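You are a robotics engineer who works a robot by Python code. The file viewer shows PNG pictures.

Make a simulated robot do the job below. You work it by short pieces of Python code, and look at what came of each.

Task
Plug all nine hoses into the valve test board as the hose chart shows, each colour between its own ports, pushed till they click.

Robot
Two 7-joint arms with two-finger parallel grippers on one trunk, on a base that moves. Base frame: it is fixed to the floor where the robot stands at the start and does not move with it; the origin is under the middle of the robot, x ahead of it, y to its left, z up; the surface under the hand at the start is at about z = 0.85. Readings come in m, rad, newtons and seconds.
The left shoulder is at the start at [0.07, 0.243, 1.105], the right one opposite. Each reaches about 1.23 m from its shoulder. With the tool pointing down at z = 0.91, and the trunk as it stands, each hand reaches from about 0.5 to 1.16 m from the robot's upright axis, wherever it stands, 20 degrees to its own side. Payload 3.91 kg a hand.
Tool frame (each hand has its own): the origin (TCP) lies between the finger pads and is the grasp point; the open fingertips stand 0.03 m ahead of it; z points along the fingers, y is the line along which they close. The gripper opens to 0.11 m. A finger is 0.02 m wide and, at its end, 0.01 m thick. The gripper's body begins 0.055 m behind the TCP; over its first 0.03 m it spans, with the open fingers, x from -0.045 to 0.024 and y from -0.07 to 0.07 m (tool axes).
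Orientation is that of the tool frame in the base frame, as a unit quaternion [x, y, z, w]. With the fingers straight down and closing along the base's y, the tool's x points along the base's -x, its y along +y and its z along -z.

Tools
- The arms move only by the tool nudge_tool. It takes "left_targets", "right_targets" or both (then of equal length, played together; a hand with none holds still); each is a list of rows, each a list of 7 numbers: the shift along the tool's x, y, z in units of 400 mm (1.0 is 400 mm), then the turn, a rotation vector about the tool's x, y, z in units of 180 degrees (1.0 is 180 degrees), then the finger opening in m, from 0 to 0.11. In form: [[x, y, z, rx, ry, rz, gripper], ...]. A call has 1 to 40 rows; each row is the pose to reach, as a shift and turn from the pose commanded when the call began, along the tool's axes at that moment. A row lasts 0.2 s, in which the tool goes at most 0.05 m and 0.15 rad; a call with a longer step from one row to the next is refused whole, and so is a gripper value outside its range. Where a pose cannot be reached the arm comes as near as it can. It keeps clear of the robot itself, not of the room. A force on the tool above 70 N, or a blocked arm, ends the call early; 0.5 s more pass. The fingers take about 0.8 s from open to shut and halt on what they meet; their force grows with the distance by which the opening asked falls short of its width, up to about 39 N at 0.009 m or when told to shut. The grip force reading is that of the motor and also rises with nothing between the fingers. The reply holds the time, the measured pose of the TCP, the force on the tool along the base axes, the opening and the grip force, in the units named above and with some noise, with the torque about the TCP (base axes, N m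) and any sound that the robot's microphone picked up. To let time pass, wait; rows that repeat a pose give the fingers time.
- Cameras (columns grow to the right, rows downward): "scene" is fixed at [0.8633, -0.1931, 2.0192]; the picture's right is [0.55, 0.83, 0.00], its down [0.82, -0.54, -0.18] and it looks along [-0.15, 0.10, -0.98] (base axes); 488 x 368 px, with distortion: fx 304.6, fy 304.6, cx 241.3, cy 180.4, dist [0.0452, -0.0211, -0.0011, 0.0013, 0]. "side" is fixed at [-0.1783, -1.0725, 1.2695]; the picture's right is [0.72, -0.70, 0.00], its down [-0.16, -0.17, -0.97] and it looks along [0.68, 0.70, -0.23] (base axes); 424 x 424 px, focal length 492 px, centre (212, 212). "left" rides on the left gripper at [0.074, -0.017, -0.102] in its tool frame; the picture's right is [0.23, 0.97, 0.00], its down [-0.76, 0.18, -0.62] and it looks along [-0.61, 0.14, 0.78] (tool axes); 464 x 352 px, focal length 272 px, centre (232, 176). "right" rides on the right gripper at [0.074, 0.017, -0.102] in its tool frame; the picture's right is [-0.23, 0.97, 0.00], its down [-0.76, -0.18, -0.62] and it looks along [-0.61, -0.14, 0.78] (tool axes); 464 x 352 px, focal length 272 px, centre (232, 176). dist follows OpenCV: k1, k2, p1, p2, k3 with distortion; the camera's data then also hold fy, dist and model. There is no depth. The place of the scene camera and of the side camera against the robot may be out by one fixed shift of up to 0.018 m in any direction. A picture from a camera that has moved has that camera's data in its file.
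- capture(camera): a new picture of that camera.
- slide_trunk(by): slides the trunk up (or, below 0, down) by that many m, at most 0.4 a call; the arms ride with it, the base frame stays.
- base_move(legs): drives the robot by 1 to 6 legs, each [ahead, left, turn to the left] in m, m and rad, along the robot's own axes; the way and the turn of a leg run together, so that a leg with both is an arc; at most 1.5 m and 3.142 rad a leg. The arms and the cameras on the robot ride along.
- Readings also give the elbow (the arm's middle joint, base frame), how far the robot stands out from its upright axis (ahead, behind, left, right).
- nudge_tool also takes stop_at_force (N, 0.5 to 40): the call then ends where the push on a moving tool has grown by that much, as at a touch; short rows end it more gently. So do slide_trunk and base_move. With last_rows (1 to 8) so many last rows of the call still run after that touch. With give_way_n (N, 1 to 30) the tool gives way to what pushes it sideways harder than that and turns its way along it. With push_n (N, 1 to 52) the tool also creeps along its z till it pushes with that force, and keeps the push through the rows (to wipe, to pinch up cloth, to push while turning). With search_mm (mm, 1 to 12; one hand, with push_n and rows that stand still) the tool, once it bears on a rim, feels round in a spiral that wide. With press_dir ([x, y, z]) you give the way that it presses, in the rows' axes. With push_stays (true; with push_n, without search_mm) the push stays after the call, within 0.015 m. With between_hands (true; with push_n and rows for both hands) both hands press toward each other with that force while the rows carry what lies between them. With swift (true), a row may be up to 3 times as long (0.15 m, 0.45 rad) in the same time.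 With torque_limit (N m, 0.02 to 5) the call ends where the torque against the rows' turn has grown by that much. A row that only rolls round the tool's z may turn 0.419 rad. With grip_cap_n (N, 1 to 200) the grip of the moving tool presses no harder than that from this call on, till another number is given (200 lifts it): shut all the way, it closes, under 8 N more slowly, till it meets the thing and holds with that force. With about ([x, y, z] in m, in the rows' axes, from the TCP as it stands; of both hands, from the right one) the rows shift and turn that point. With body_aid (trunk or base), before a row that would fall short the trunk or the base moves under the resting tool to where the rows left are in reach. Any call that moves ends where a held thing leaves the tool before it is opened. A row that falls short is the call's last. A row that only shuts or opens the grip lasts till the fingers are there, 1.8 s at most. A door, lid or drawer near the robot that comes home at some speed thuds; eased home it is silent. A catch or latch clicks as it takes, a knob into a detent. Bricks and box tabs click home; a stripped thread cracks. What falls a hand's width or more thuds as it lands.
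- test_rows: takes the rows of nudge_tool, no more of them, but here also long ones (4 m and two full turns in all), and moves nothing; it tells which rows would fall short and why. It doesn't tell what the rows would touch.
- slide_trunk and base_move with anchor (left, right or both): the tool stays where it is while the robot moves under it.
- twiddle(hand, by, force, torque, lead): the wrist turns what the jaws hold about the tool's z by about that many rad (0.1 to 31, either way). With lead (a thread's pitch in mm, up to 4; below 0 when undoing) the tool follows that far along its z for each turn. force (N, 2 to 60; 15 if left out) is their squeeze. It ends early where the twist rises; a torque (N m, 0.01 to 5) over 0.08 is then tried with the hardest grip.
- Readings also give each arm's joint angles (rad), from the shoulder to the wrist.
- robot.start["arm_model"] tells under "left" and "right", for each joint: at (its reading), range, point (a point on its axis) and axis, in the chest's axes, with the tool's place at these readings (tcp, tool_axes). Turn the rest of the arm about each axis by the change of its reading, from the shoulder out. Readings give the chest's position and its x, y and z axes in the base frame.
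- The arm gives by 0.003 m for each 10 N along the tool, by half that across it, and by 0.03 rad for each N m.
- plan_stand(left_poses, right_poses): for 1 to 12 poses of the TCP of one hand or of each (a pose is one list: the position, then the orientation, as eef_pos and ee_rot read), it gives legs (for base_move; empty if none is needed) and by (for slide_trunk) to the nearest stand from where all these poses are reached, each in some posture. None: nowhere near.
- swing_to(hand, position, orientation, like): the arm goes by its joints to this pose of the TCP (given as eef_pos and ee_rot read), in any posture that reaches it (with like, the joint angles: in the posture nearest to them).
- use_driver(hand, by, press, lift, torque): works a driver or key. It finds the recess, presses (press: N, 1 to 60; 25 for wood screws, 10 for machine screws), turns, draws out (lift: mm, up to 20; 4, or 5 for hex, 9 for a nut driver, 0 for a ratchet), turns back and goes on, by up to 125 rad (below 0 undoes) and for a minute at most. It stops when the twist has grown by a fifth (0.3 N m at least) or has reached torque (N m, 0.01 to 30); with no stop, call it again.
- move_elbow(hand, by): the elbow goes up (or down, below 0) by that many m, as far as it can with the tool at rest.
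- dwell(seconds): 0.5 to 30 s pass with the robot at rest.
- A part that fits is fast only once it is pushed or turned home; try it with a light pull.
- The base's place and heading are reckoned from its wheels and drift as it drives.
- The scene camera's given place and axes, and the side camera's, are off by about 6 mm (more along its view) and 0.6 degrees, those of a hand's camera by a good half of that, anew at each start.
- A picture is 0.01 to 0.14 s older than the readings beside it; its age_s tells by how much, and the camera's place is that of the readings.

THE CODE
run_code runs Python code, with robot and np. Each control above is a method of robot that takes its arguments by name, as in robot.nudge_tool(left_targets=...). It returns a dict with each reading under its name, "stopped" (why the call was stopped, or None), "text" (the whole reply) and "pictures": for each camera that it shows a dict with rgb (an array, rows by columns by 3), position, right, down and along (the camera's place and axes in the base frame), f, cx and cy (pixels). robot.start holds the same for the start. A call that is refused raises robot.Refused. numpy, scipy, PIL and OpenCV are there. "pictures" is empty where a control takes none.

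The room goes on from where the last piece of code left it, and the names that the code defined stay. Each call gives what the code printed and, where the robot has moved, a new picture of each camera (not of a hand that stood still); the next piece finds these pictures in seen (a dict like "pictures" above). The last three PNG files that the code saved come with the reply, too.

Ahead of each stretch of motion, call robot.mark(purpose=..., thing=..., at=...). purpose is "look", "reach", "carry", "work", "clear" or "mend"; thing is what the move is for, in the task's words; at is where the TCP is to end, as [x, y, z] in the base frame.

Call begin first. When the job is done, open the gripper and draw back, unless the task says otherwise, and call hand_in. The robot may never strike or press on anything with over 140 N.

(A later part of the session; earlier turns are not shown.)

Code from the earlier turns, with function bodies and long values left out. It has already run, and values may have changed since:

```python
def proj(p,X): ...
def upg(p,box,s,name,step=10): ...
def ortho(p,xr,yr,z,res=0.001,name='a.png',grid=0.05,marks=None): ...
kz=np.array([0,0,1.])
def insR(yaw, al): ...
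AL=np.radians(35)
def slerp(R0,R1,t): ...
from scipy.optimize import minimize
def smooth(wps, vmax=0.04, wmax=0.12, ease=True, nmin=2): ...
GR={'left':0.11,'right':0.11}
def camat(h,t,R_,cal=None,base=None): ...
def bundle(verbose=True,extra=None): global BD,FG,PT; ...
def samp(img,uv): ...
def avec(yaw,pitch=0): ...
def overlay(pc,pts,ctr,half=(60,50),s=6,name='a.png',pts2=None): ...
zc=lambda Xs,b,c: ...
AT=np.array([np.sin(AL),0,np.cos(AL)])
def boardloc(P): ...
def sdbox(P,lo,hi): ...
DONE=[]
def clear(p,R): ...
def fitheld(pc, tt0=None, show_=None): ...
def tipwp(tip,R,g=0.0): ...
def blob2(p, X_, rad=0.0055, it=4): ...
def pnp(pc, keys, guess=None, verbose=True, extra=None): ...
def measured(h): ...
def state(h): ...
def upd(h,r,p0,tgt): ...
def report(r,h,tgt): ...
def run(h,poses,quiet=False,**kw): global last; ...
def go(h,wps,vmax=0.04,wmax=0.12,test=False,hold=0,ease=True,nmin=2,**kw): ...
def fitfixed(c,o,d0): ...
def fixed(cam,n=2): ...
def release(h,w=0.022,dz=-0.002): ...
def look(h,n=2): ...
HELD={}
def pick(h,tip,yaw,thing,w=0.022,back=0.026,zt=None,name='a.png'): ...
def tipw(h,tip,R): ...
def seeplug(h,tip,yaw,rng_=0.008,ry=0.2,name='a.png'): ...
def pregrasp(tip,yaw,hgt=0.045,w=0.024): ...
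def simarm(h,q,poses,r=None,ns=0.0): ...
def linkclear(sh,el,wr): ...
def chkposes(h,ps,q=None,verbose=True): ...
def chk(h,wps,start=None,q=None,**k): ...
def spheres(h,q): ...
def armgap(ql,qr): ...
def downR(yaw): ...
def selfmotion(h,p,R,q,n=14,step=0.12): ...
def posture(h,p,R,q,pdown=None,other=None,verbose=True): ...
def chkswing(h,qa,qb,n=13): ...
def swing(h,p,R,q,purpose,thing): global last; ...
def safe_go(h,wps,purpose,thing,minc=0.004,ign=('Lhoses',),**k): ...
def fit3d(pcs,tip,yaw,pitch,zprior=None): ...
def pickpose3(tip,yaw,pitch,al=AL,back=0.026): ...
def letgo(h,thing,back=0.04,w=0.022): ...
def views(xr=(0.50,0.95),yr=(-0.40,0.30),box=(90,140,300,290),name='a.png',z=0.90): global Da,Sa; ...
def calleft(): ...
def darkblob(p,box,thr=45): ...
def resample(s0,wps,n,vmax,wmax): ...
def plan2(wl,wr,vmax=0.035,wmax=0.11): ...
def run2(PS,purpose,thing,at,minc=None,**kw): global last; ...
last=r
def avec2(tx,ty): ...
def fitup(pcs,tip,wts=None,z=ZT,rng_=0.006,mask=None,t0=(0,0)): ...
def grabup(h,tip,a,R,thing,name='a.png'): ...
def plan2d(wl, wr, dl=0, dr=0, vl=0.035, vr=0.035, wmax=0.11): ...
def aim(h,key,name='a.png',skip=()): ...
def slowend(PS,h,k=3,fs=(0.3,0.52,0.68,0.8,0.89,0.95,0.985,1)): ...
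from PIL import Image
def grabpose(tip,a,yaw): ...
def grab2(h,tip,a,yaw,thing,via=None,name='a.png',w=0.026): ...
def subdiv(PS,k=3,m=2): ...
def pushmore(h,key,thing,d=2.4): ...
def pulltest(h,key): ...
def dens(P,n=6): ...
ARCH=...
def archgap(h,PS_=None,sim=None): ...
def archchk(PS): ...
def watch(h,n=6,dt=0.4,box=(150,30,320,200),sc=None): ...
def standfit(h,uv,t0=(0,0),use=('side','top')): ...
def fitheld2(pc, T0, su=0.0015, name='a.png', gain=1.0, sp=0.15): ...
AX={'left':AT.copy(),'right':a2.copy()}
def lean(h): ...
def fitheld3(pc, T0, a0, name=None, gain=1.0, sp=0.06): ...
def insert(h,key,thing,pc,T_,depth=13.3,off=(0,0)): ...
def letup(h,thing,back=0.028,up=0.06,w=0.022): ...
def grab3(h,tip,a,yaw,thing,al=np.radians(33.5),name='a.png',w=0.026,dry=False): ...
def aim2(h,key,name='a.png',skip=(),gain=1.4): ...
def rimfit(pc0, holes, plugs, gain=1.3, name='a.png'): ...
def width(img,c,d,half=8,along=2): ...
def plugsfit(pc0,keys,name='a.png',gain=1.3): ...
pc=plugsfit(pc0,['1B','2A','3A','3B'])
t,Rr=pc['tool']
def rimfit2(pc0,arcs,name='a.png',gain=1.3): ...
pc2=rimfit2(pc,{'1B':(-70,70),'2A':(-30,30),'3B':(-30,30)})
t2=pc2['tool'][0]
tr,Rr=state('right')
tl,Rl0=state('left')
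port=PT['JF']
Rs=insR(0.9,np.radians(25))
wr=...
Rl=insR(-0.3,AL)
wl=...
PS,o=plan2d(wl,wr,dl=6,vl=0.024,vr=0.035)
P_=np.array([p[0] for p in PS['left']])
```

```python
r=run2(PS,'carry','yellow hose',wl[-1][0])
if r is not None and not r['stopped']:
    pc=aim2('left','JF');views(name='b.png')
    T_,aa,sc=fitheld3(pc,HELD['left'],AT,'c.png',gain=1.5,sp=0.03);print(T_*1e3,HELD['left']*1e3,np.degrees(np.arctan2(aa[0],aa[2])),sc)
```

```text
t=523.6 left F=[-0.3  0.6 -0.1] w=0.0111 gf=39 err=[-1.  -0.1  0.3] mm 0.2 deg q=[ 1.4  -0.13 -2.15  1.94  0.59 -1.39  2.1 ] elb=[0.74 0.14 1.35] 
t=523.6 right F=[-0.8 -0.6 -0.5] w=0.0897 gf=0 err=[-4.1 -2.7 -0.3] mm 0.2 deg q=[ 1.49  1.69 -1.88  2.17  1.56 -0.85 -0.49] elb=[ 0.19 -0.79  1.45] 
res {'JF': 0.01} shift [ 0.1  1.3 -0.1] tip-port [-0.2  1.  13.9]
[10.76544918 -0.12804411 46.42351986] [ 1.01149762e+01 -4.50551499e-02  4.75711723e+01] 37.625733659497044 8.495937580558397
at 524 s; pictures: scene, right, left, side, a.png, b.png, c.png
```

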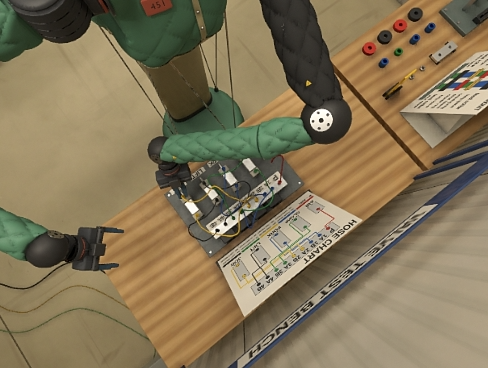

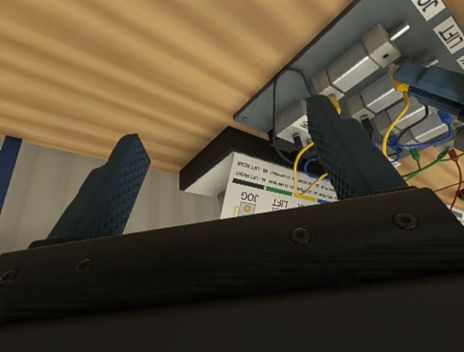

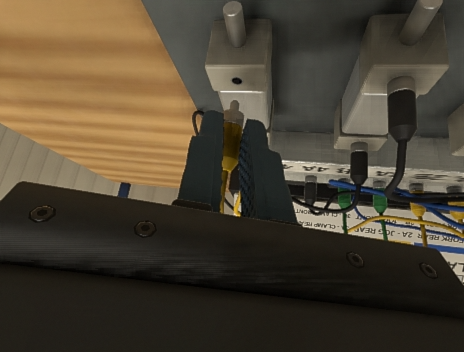

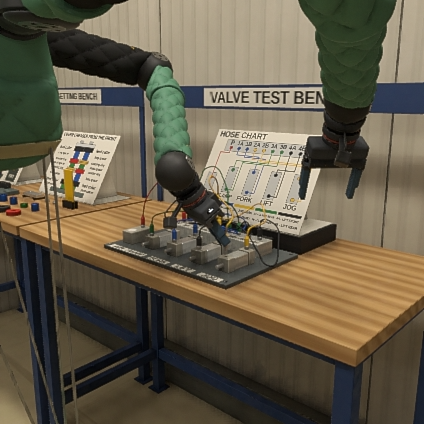

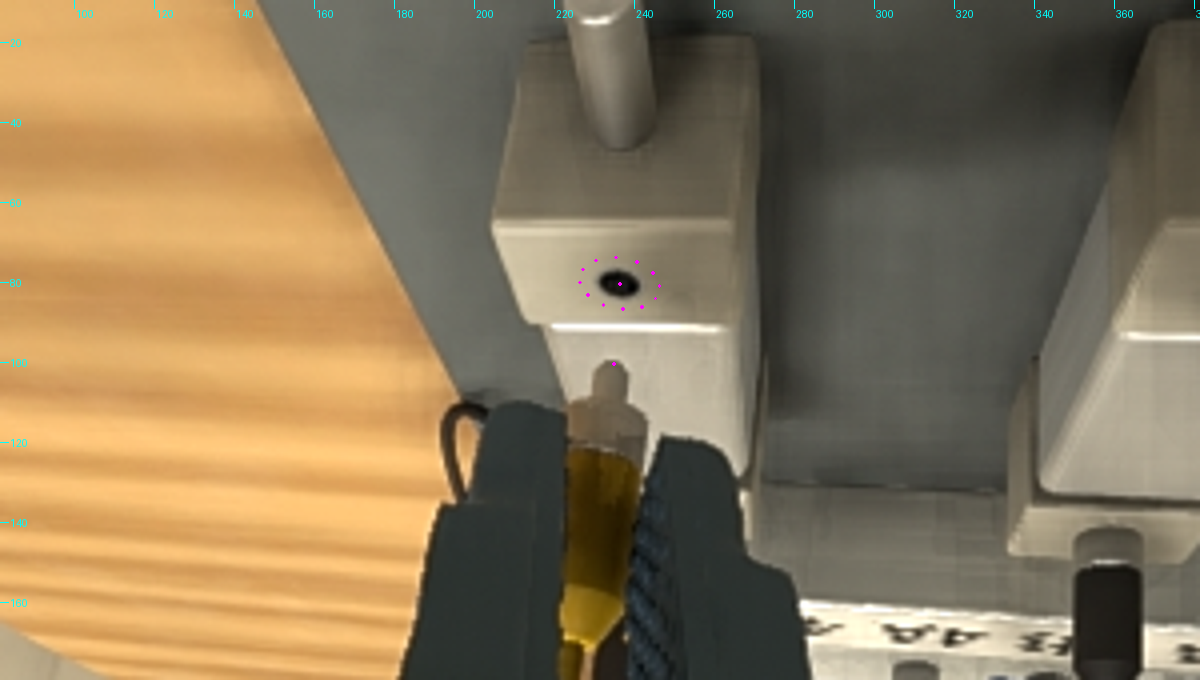

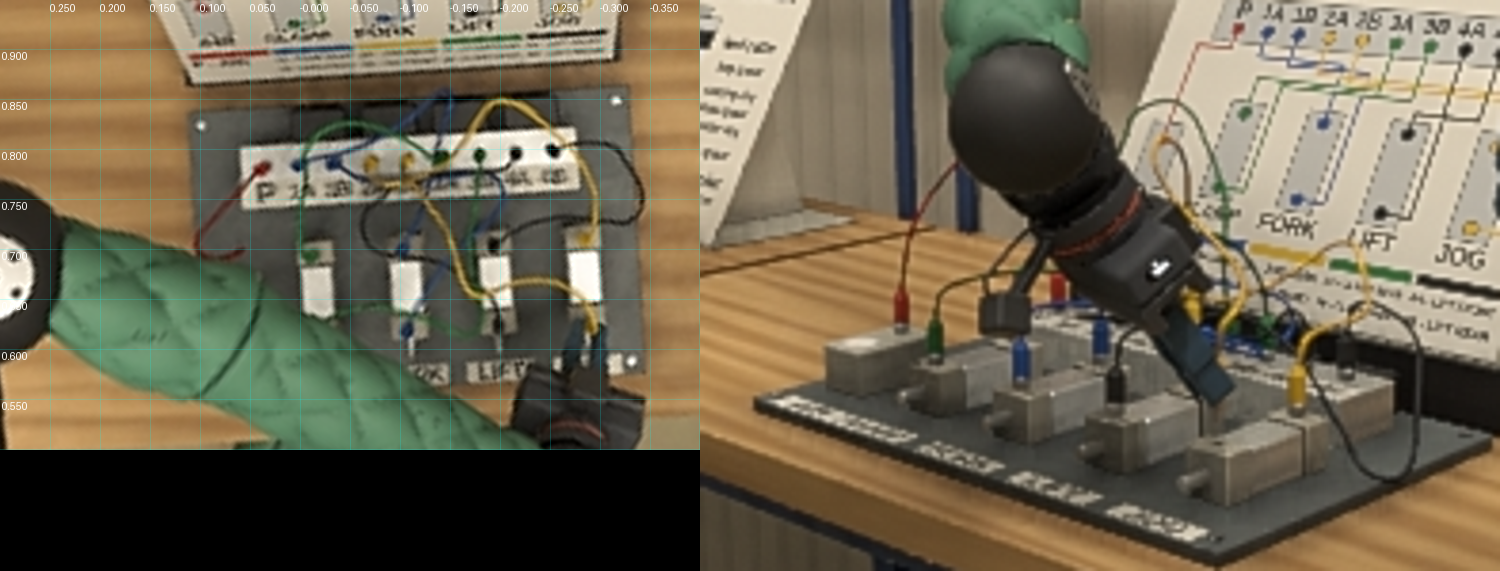

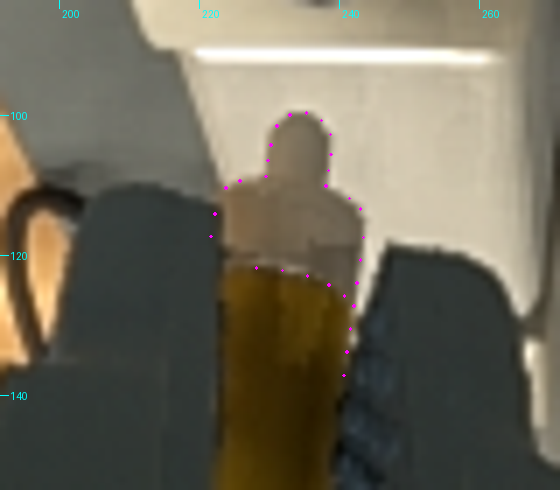

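```python
T_=np.array([10.3,-0.1,47.2])*1e-3;AX['left']=np.array([np.sin(np.radians(35.7)),0,np.cos(np.radians(35.7))])
ok=insert('left','JF','yellow hose',pc,T_,depth=14.0)
if ok: letgo('left','yellow hose');AX['left']=AT.copy();views()
print(len(DONE),DONE)
```

```text
t=527.3 left F=[ 1.6 -1.5  9.8] w=0.0111 gf=39 err=[ 1.  -3.4  3.3] mm 0.5 deg q=[ 1.35 -0.13 -2.17  1.9   0.54 -1.4   2.09] elb=[0.73 0.13 1.32] ['heard: snap']
t=528.3 left F=[ 2.3  0.  -4.6] w=0.0111 gf=39 err=[ 1.3 -3.6 -1.4] mm 0.3 deg q=[ 1.35 -0.13 -2.16  1.9   0.55 -1.4   2.09] elb=[0.74 0.14 1.32] 
holds
t=530.0 left F=[ 0.4 -0.3 -0.5] w=0.0220 gf=0 err=[ 0.5 -1.3  0.5] mm 0.3 deg q=[ 1.38 -0.13 -2.13  1.98  0.57 -1.46  2.1 ] elb=[0.74 0.14 1.33] 
18 ['4B', 'LR', '1A', 'FR', 'P', 'AIR', '4A', 'LF', '1B', 'FF', '3A', 'CR', '3B', 'CF', '2A', 'JR', '2B', 'JF']
at 530 s; pictures: scene, left, side, a.png
```

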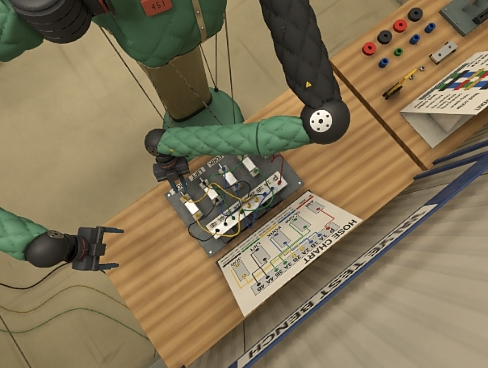

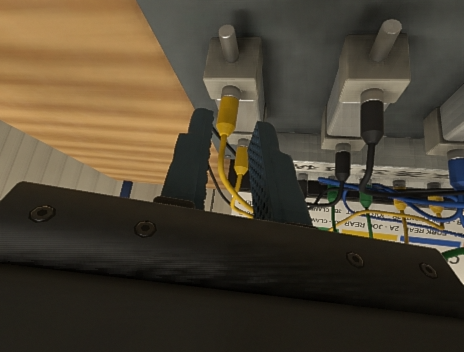

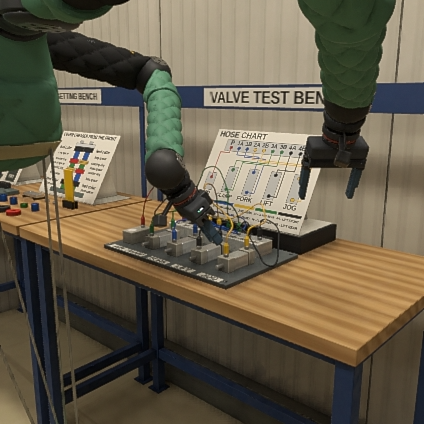

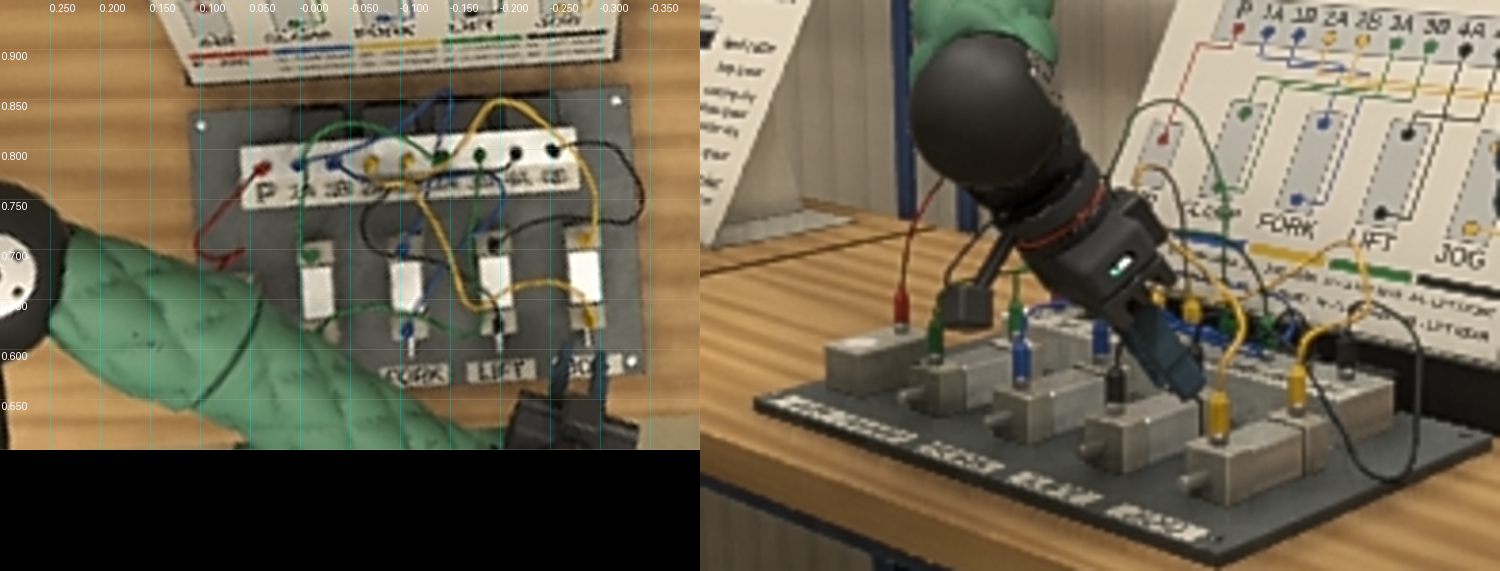

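```python
ARCH['yellow2']=dens([(0.792,-0.108,0.935),(0.78,-0.11,1.0),(0.72,-0.15,1.05),(0.665,-0.175,1.04),(0.68,-0.24,1.0),(0.632,-0.287,0.935)])
tl,Rl0=state('left');Rv=insR(-0.5,np.radians(2));Re=insR(-0.9,np.radians(22))
wl=[(tl+[-0.04,0.012,0.07],Rl0,0.03),(np.array([0.555,-0.12,1.09]),slerp(Rl0,Rv,0.6),0.05),(np.array([0.575,0.12,1.10]),Rv,0.08),(np.array([0.66,0.36,1.10]),Re,0.09)]
S=(tl,Rl0,GR['left']);ps=smooth([S]+wl,0.04);o=chkposes('left',[S]+ps);ag=archgap('left',ps,chkposes.sim);print(ag,len(ps))
if min(v[0] for v in ag.values())>0.02 and max(s[1] for s in chkposes.sim)<0.001:
    r=safe_go('left',wl,'clear','valve test board',vmax=0.04)
    if r is not None:
        print(r['text'][-200:])
        Sa=fixed('scene',8);Da=fixed('side',8)
        ortho(Sa,(0.54,0.90),(-0.37,0.14),0.92,0.0004,'a.png');upg(Da,(120,150,295,285),8,'b.png',0)
```

```text
left clear {} jmargin 0.00 j4 ikerr 0.0095 end [ 1.84  1.48 -2.29  2.36  1.25 -0.86  0.03] elb [0.3  0.77 1.45] min elb z 1.34
{'red': (0.096, 10), 'green': (0.17, 8), 'yellow': (0.108, 0), 'green2': (0.074, 0), 'yellow2': (0.04, 0)} 20
at 530 s; pictures: none, as the robot has not moved
```

```python
Rv=insR(-0.4,np.radians(-3));Re=insR(-0.9,np.radians(15))
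wl=[(tl+[-0.04,0.012,0.07],Rl0,0.03),(np.array([0.555,-0.12,1.07]),slerp(Rl0,Rv,0.6),0.05),(np.array([0.585,0.12,1.05]),Rv,0.07),(np.array([0.70,0.36,1.07]),Re,0.09)]
ps=smooth([S]+wl,0.04);o=chkposes('left',[S]+ps);ag=archgap('left',ps,chkposes.sim);print(ag,len(ps))
if min(v[0] for v in ag.values())>0.02 and max(s[1] for s in chkposes.sim)<0.001:
    r=safe_go('left',wl,'clear','valve test board',vmax=0.04)
    if r is not None:
        Sa=fixed('scene',8);Da=fixed('side',8)
        ortho(Sa,(0.54,0.90),(-0.37,0.14),0.92,0.0004,'a.png');upg(Da,(120,150,295,285),8,'b.png',0)
```

```text
left clear {} jmargin 0.08 j4 ikerr 0.0000 end [ 1.91  1.31 -2.41  2.26  1.28 -0.86  0.09] elb [0.39 0.75 1.48] min elb z 1.34
{'red': (0.07, 10), 'green': (0.15, 8), 'yellow': (0.108, 0), 'green2': (0.073, 3), 'yellow2': (0.04, 0)} 20
left clear {} jmargin 0.08 j4 ikerr 0.0000 end [ 1.91  1.31 -2.41  2.26  1.28 -0.86  0.09] elb [0.39 0.75 1.48] min elb z 1.34
test 20 every row is in reach
t=535.1 left F=[ 0.1 -0.1 -0.8] w=0.0900 gf=0 err=[-1.3 -1.9 -2.9] mm 0.1 deg q=[ 1.65  1.35 -2.13  2.26  1.24 -0.94  0.09] elb=[0.37 0.76 1.45]
at 535 s; pictures: scene, left, side, a.png, b.png
```

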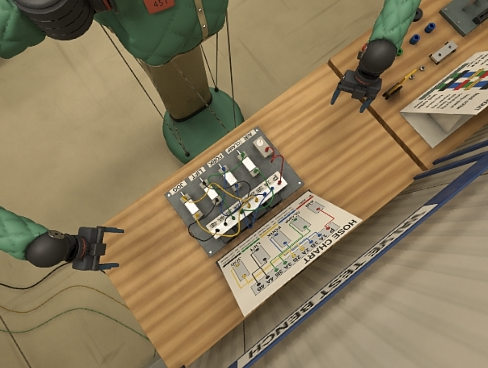

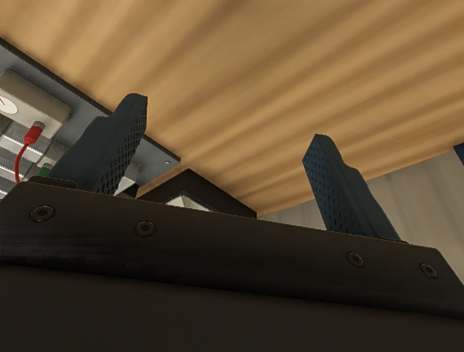

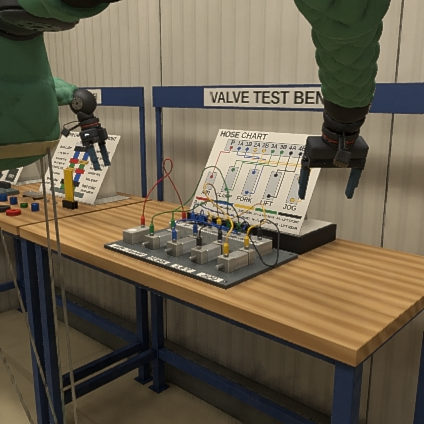

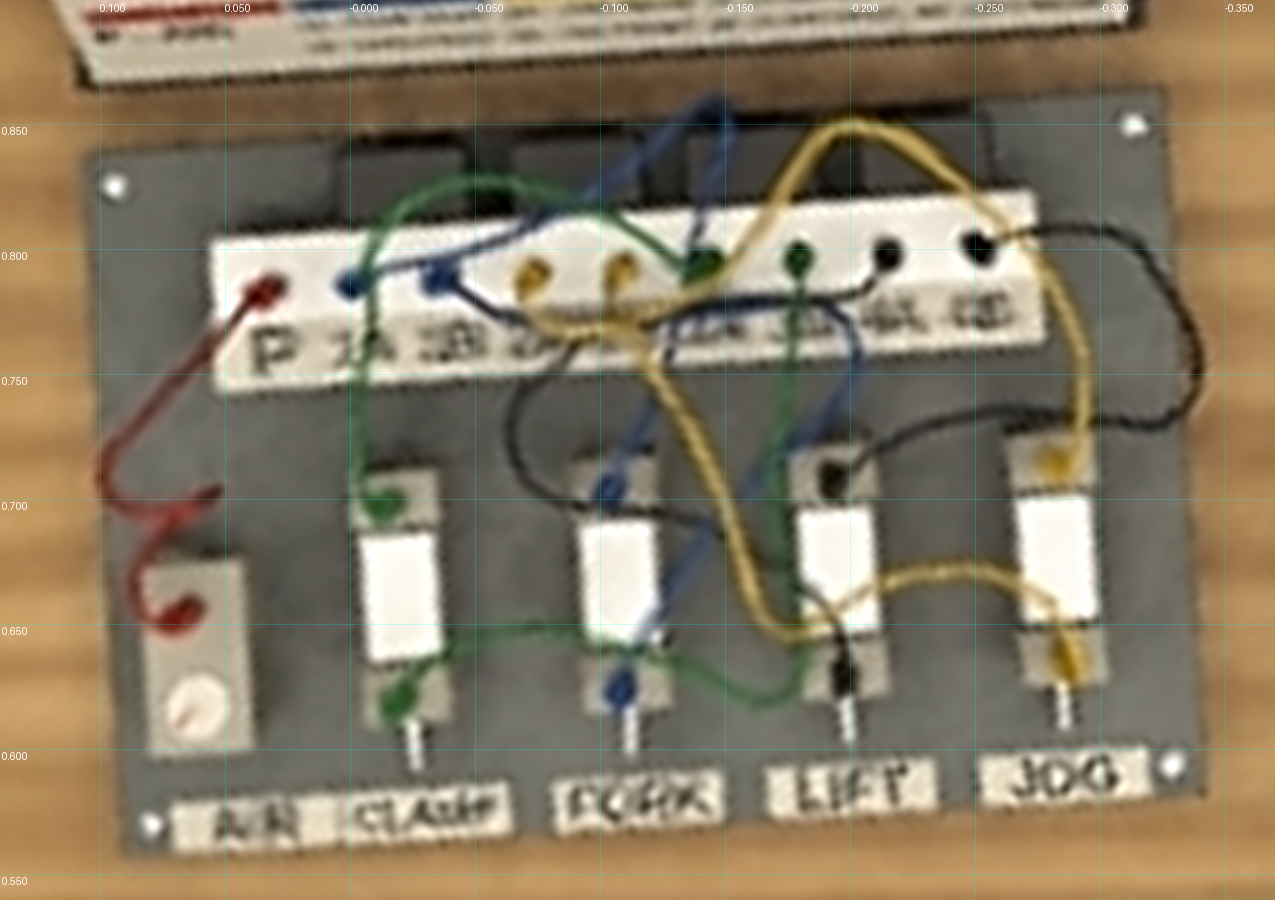

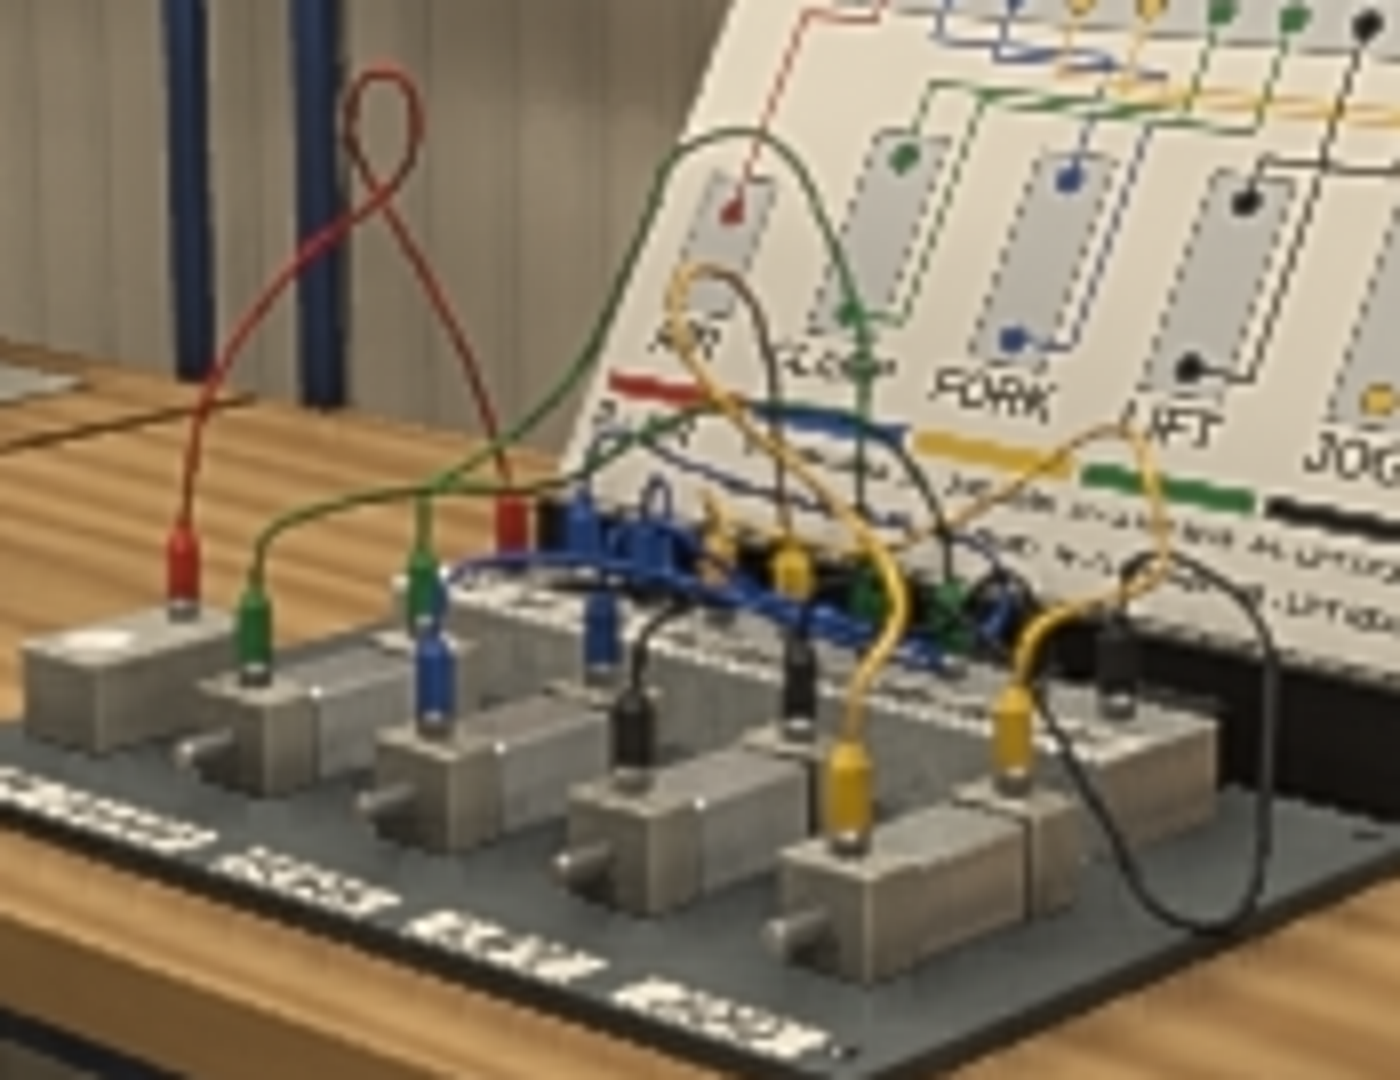

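```python
s0=robot.start['pictures'];A=np.hstack([s0['scene']['rgb'],Sa['rgb']]).astype(np.uint8);B=np.hstack([s0['side']['rgb'][90:340],Da['rgb'][90:340]]).astype(np.uint8)
Image.fromarray(A).resize((A.shape[1]*3//2,A.shape[0]*3//2),Image.BICUBIC).save('a.png');Image.fromarray(B).resize((B.shape[1]*7//4,B.shape[0]*7//4),Image.BICUBIC).save('b.png')
print(last['left_gripper_width'],last['right_gripper_width'],last['left_eef_pos'],last['right_eef_pos'])
```

```text
0.09 0.0897 [0.6987, 0.3581, 1.0671] [0.6761, -0.5322, 1.1]
at 535 s; pictures: a.png, b.png
```

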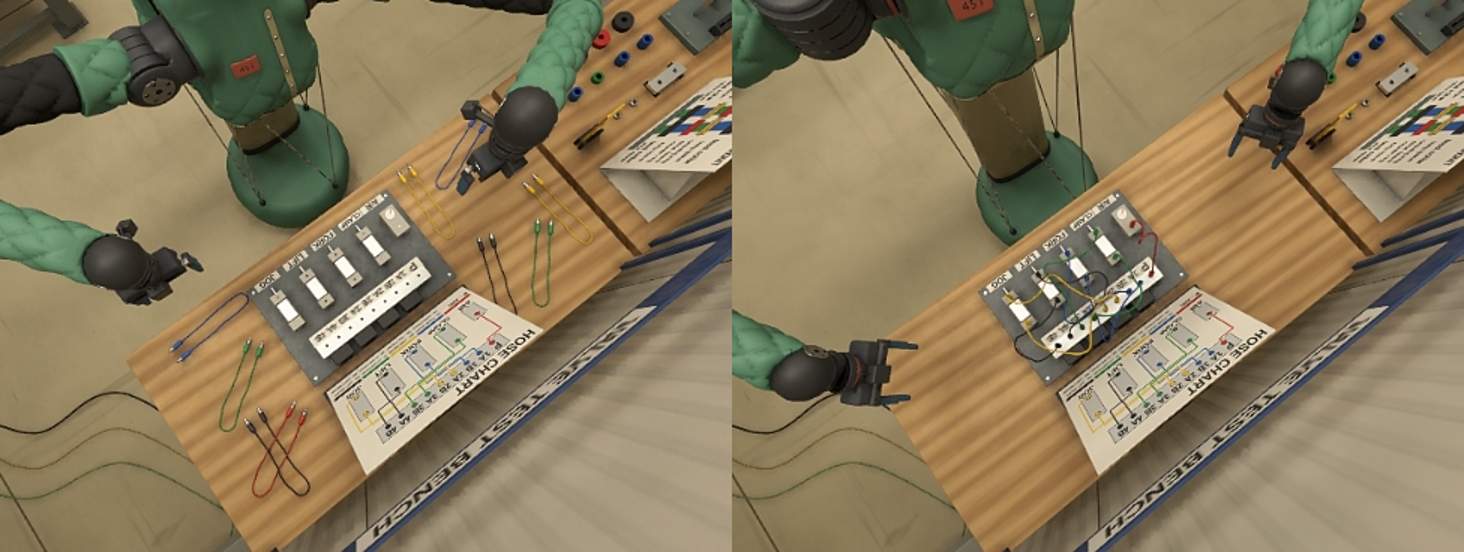

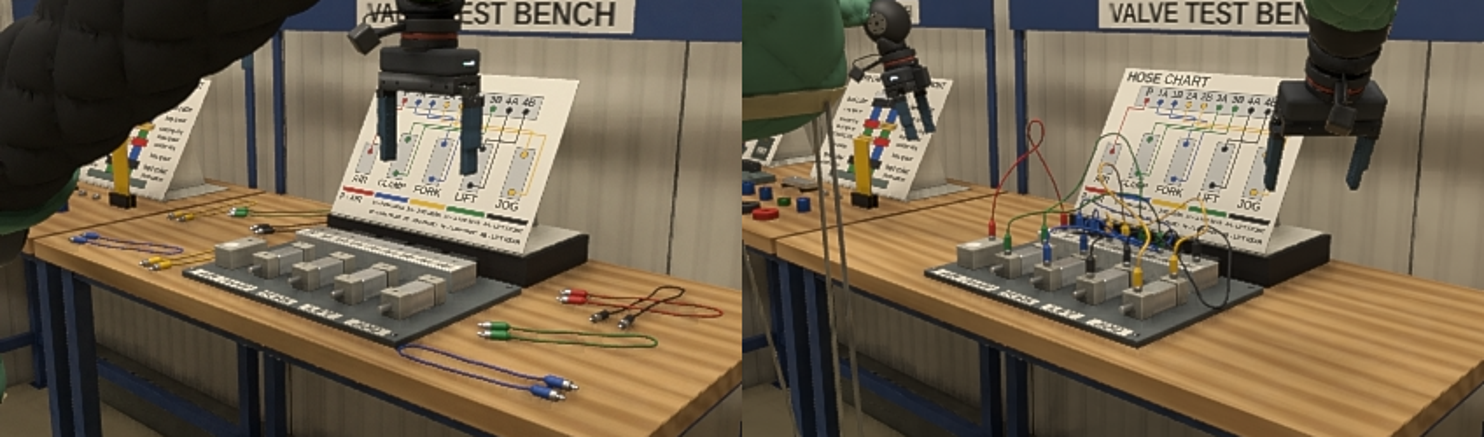

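Request:
hand_in()

```text
Handed in.
```

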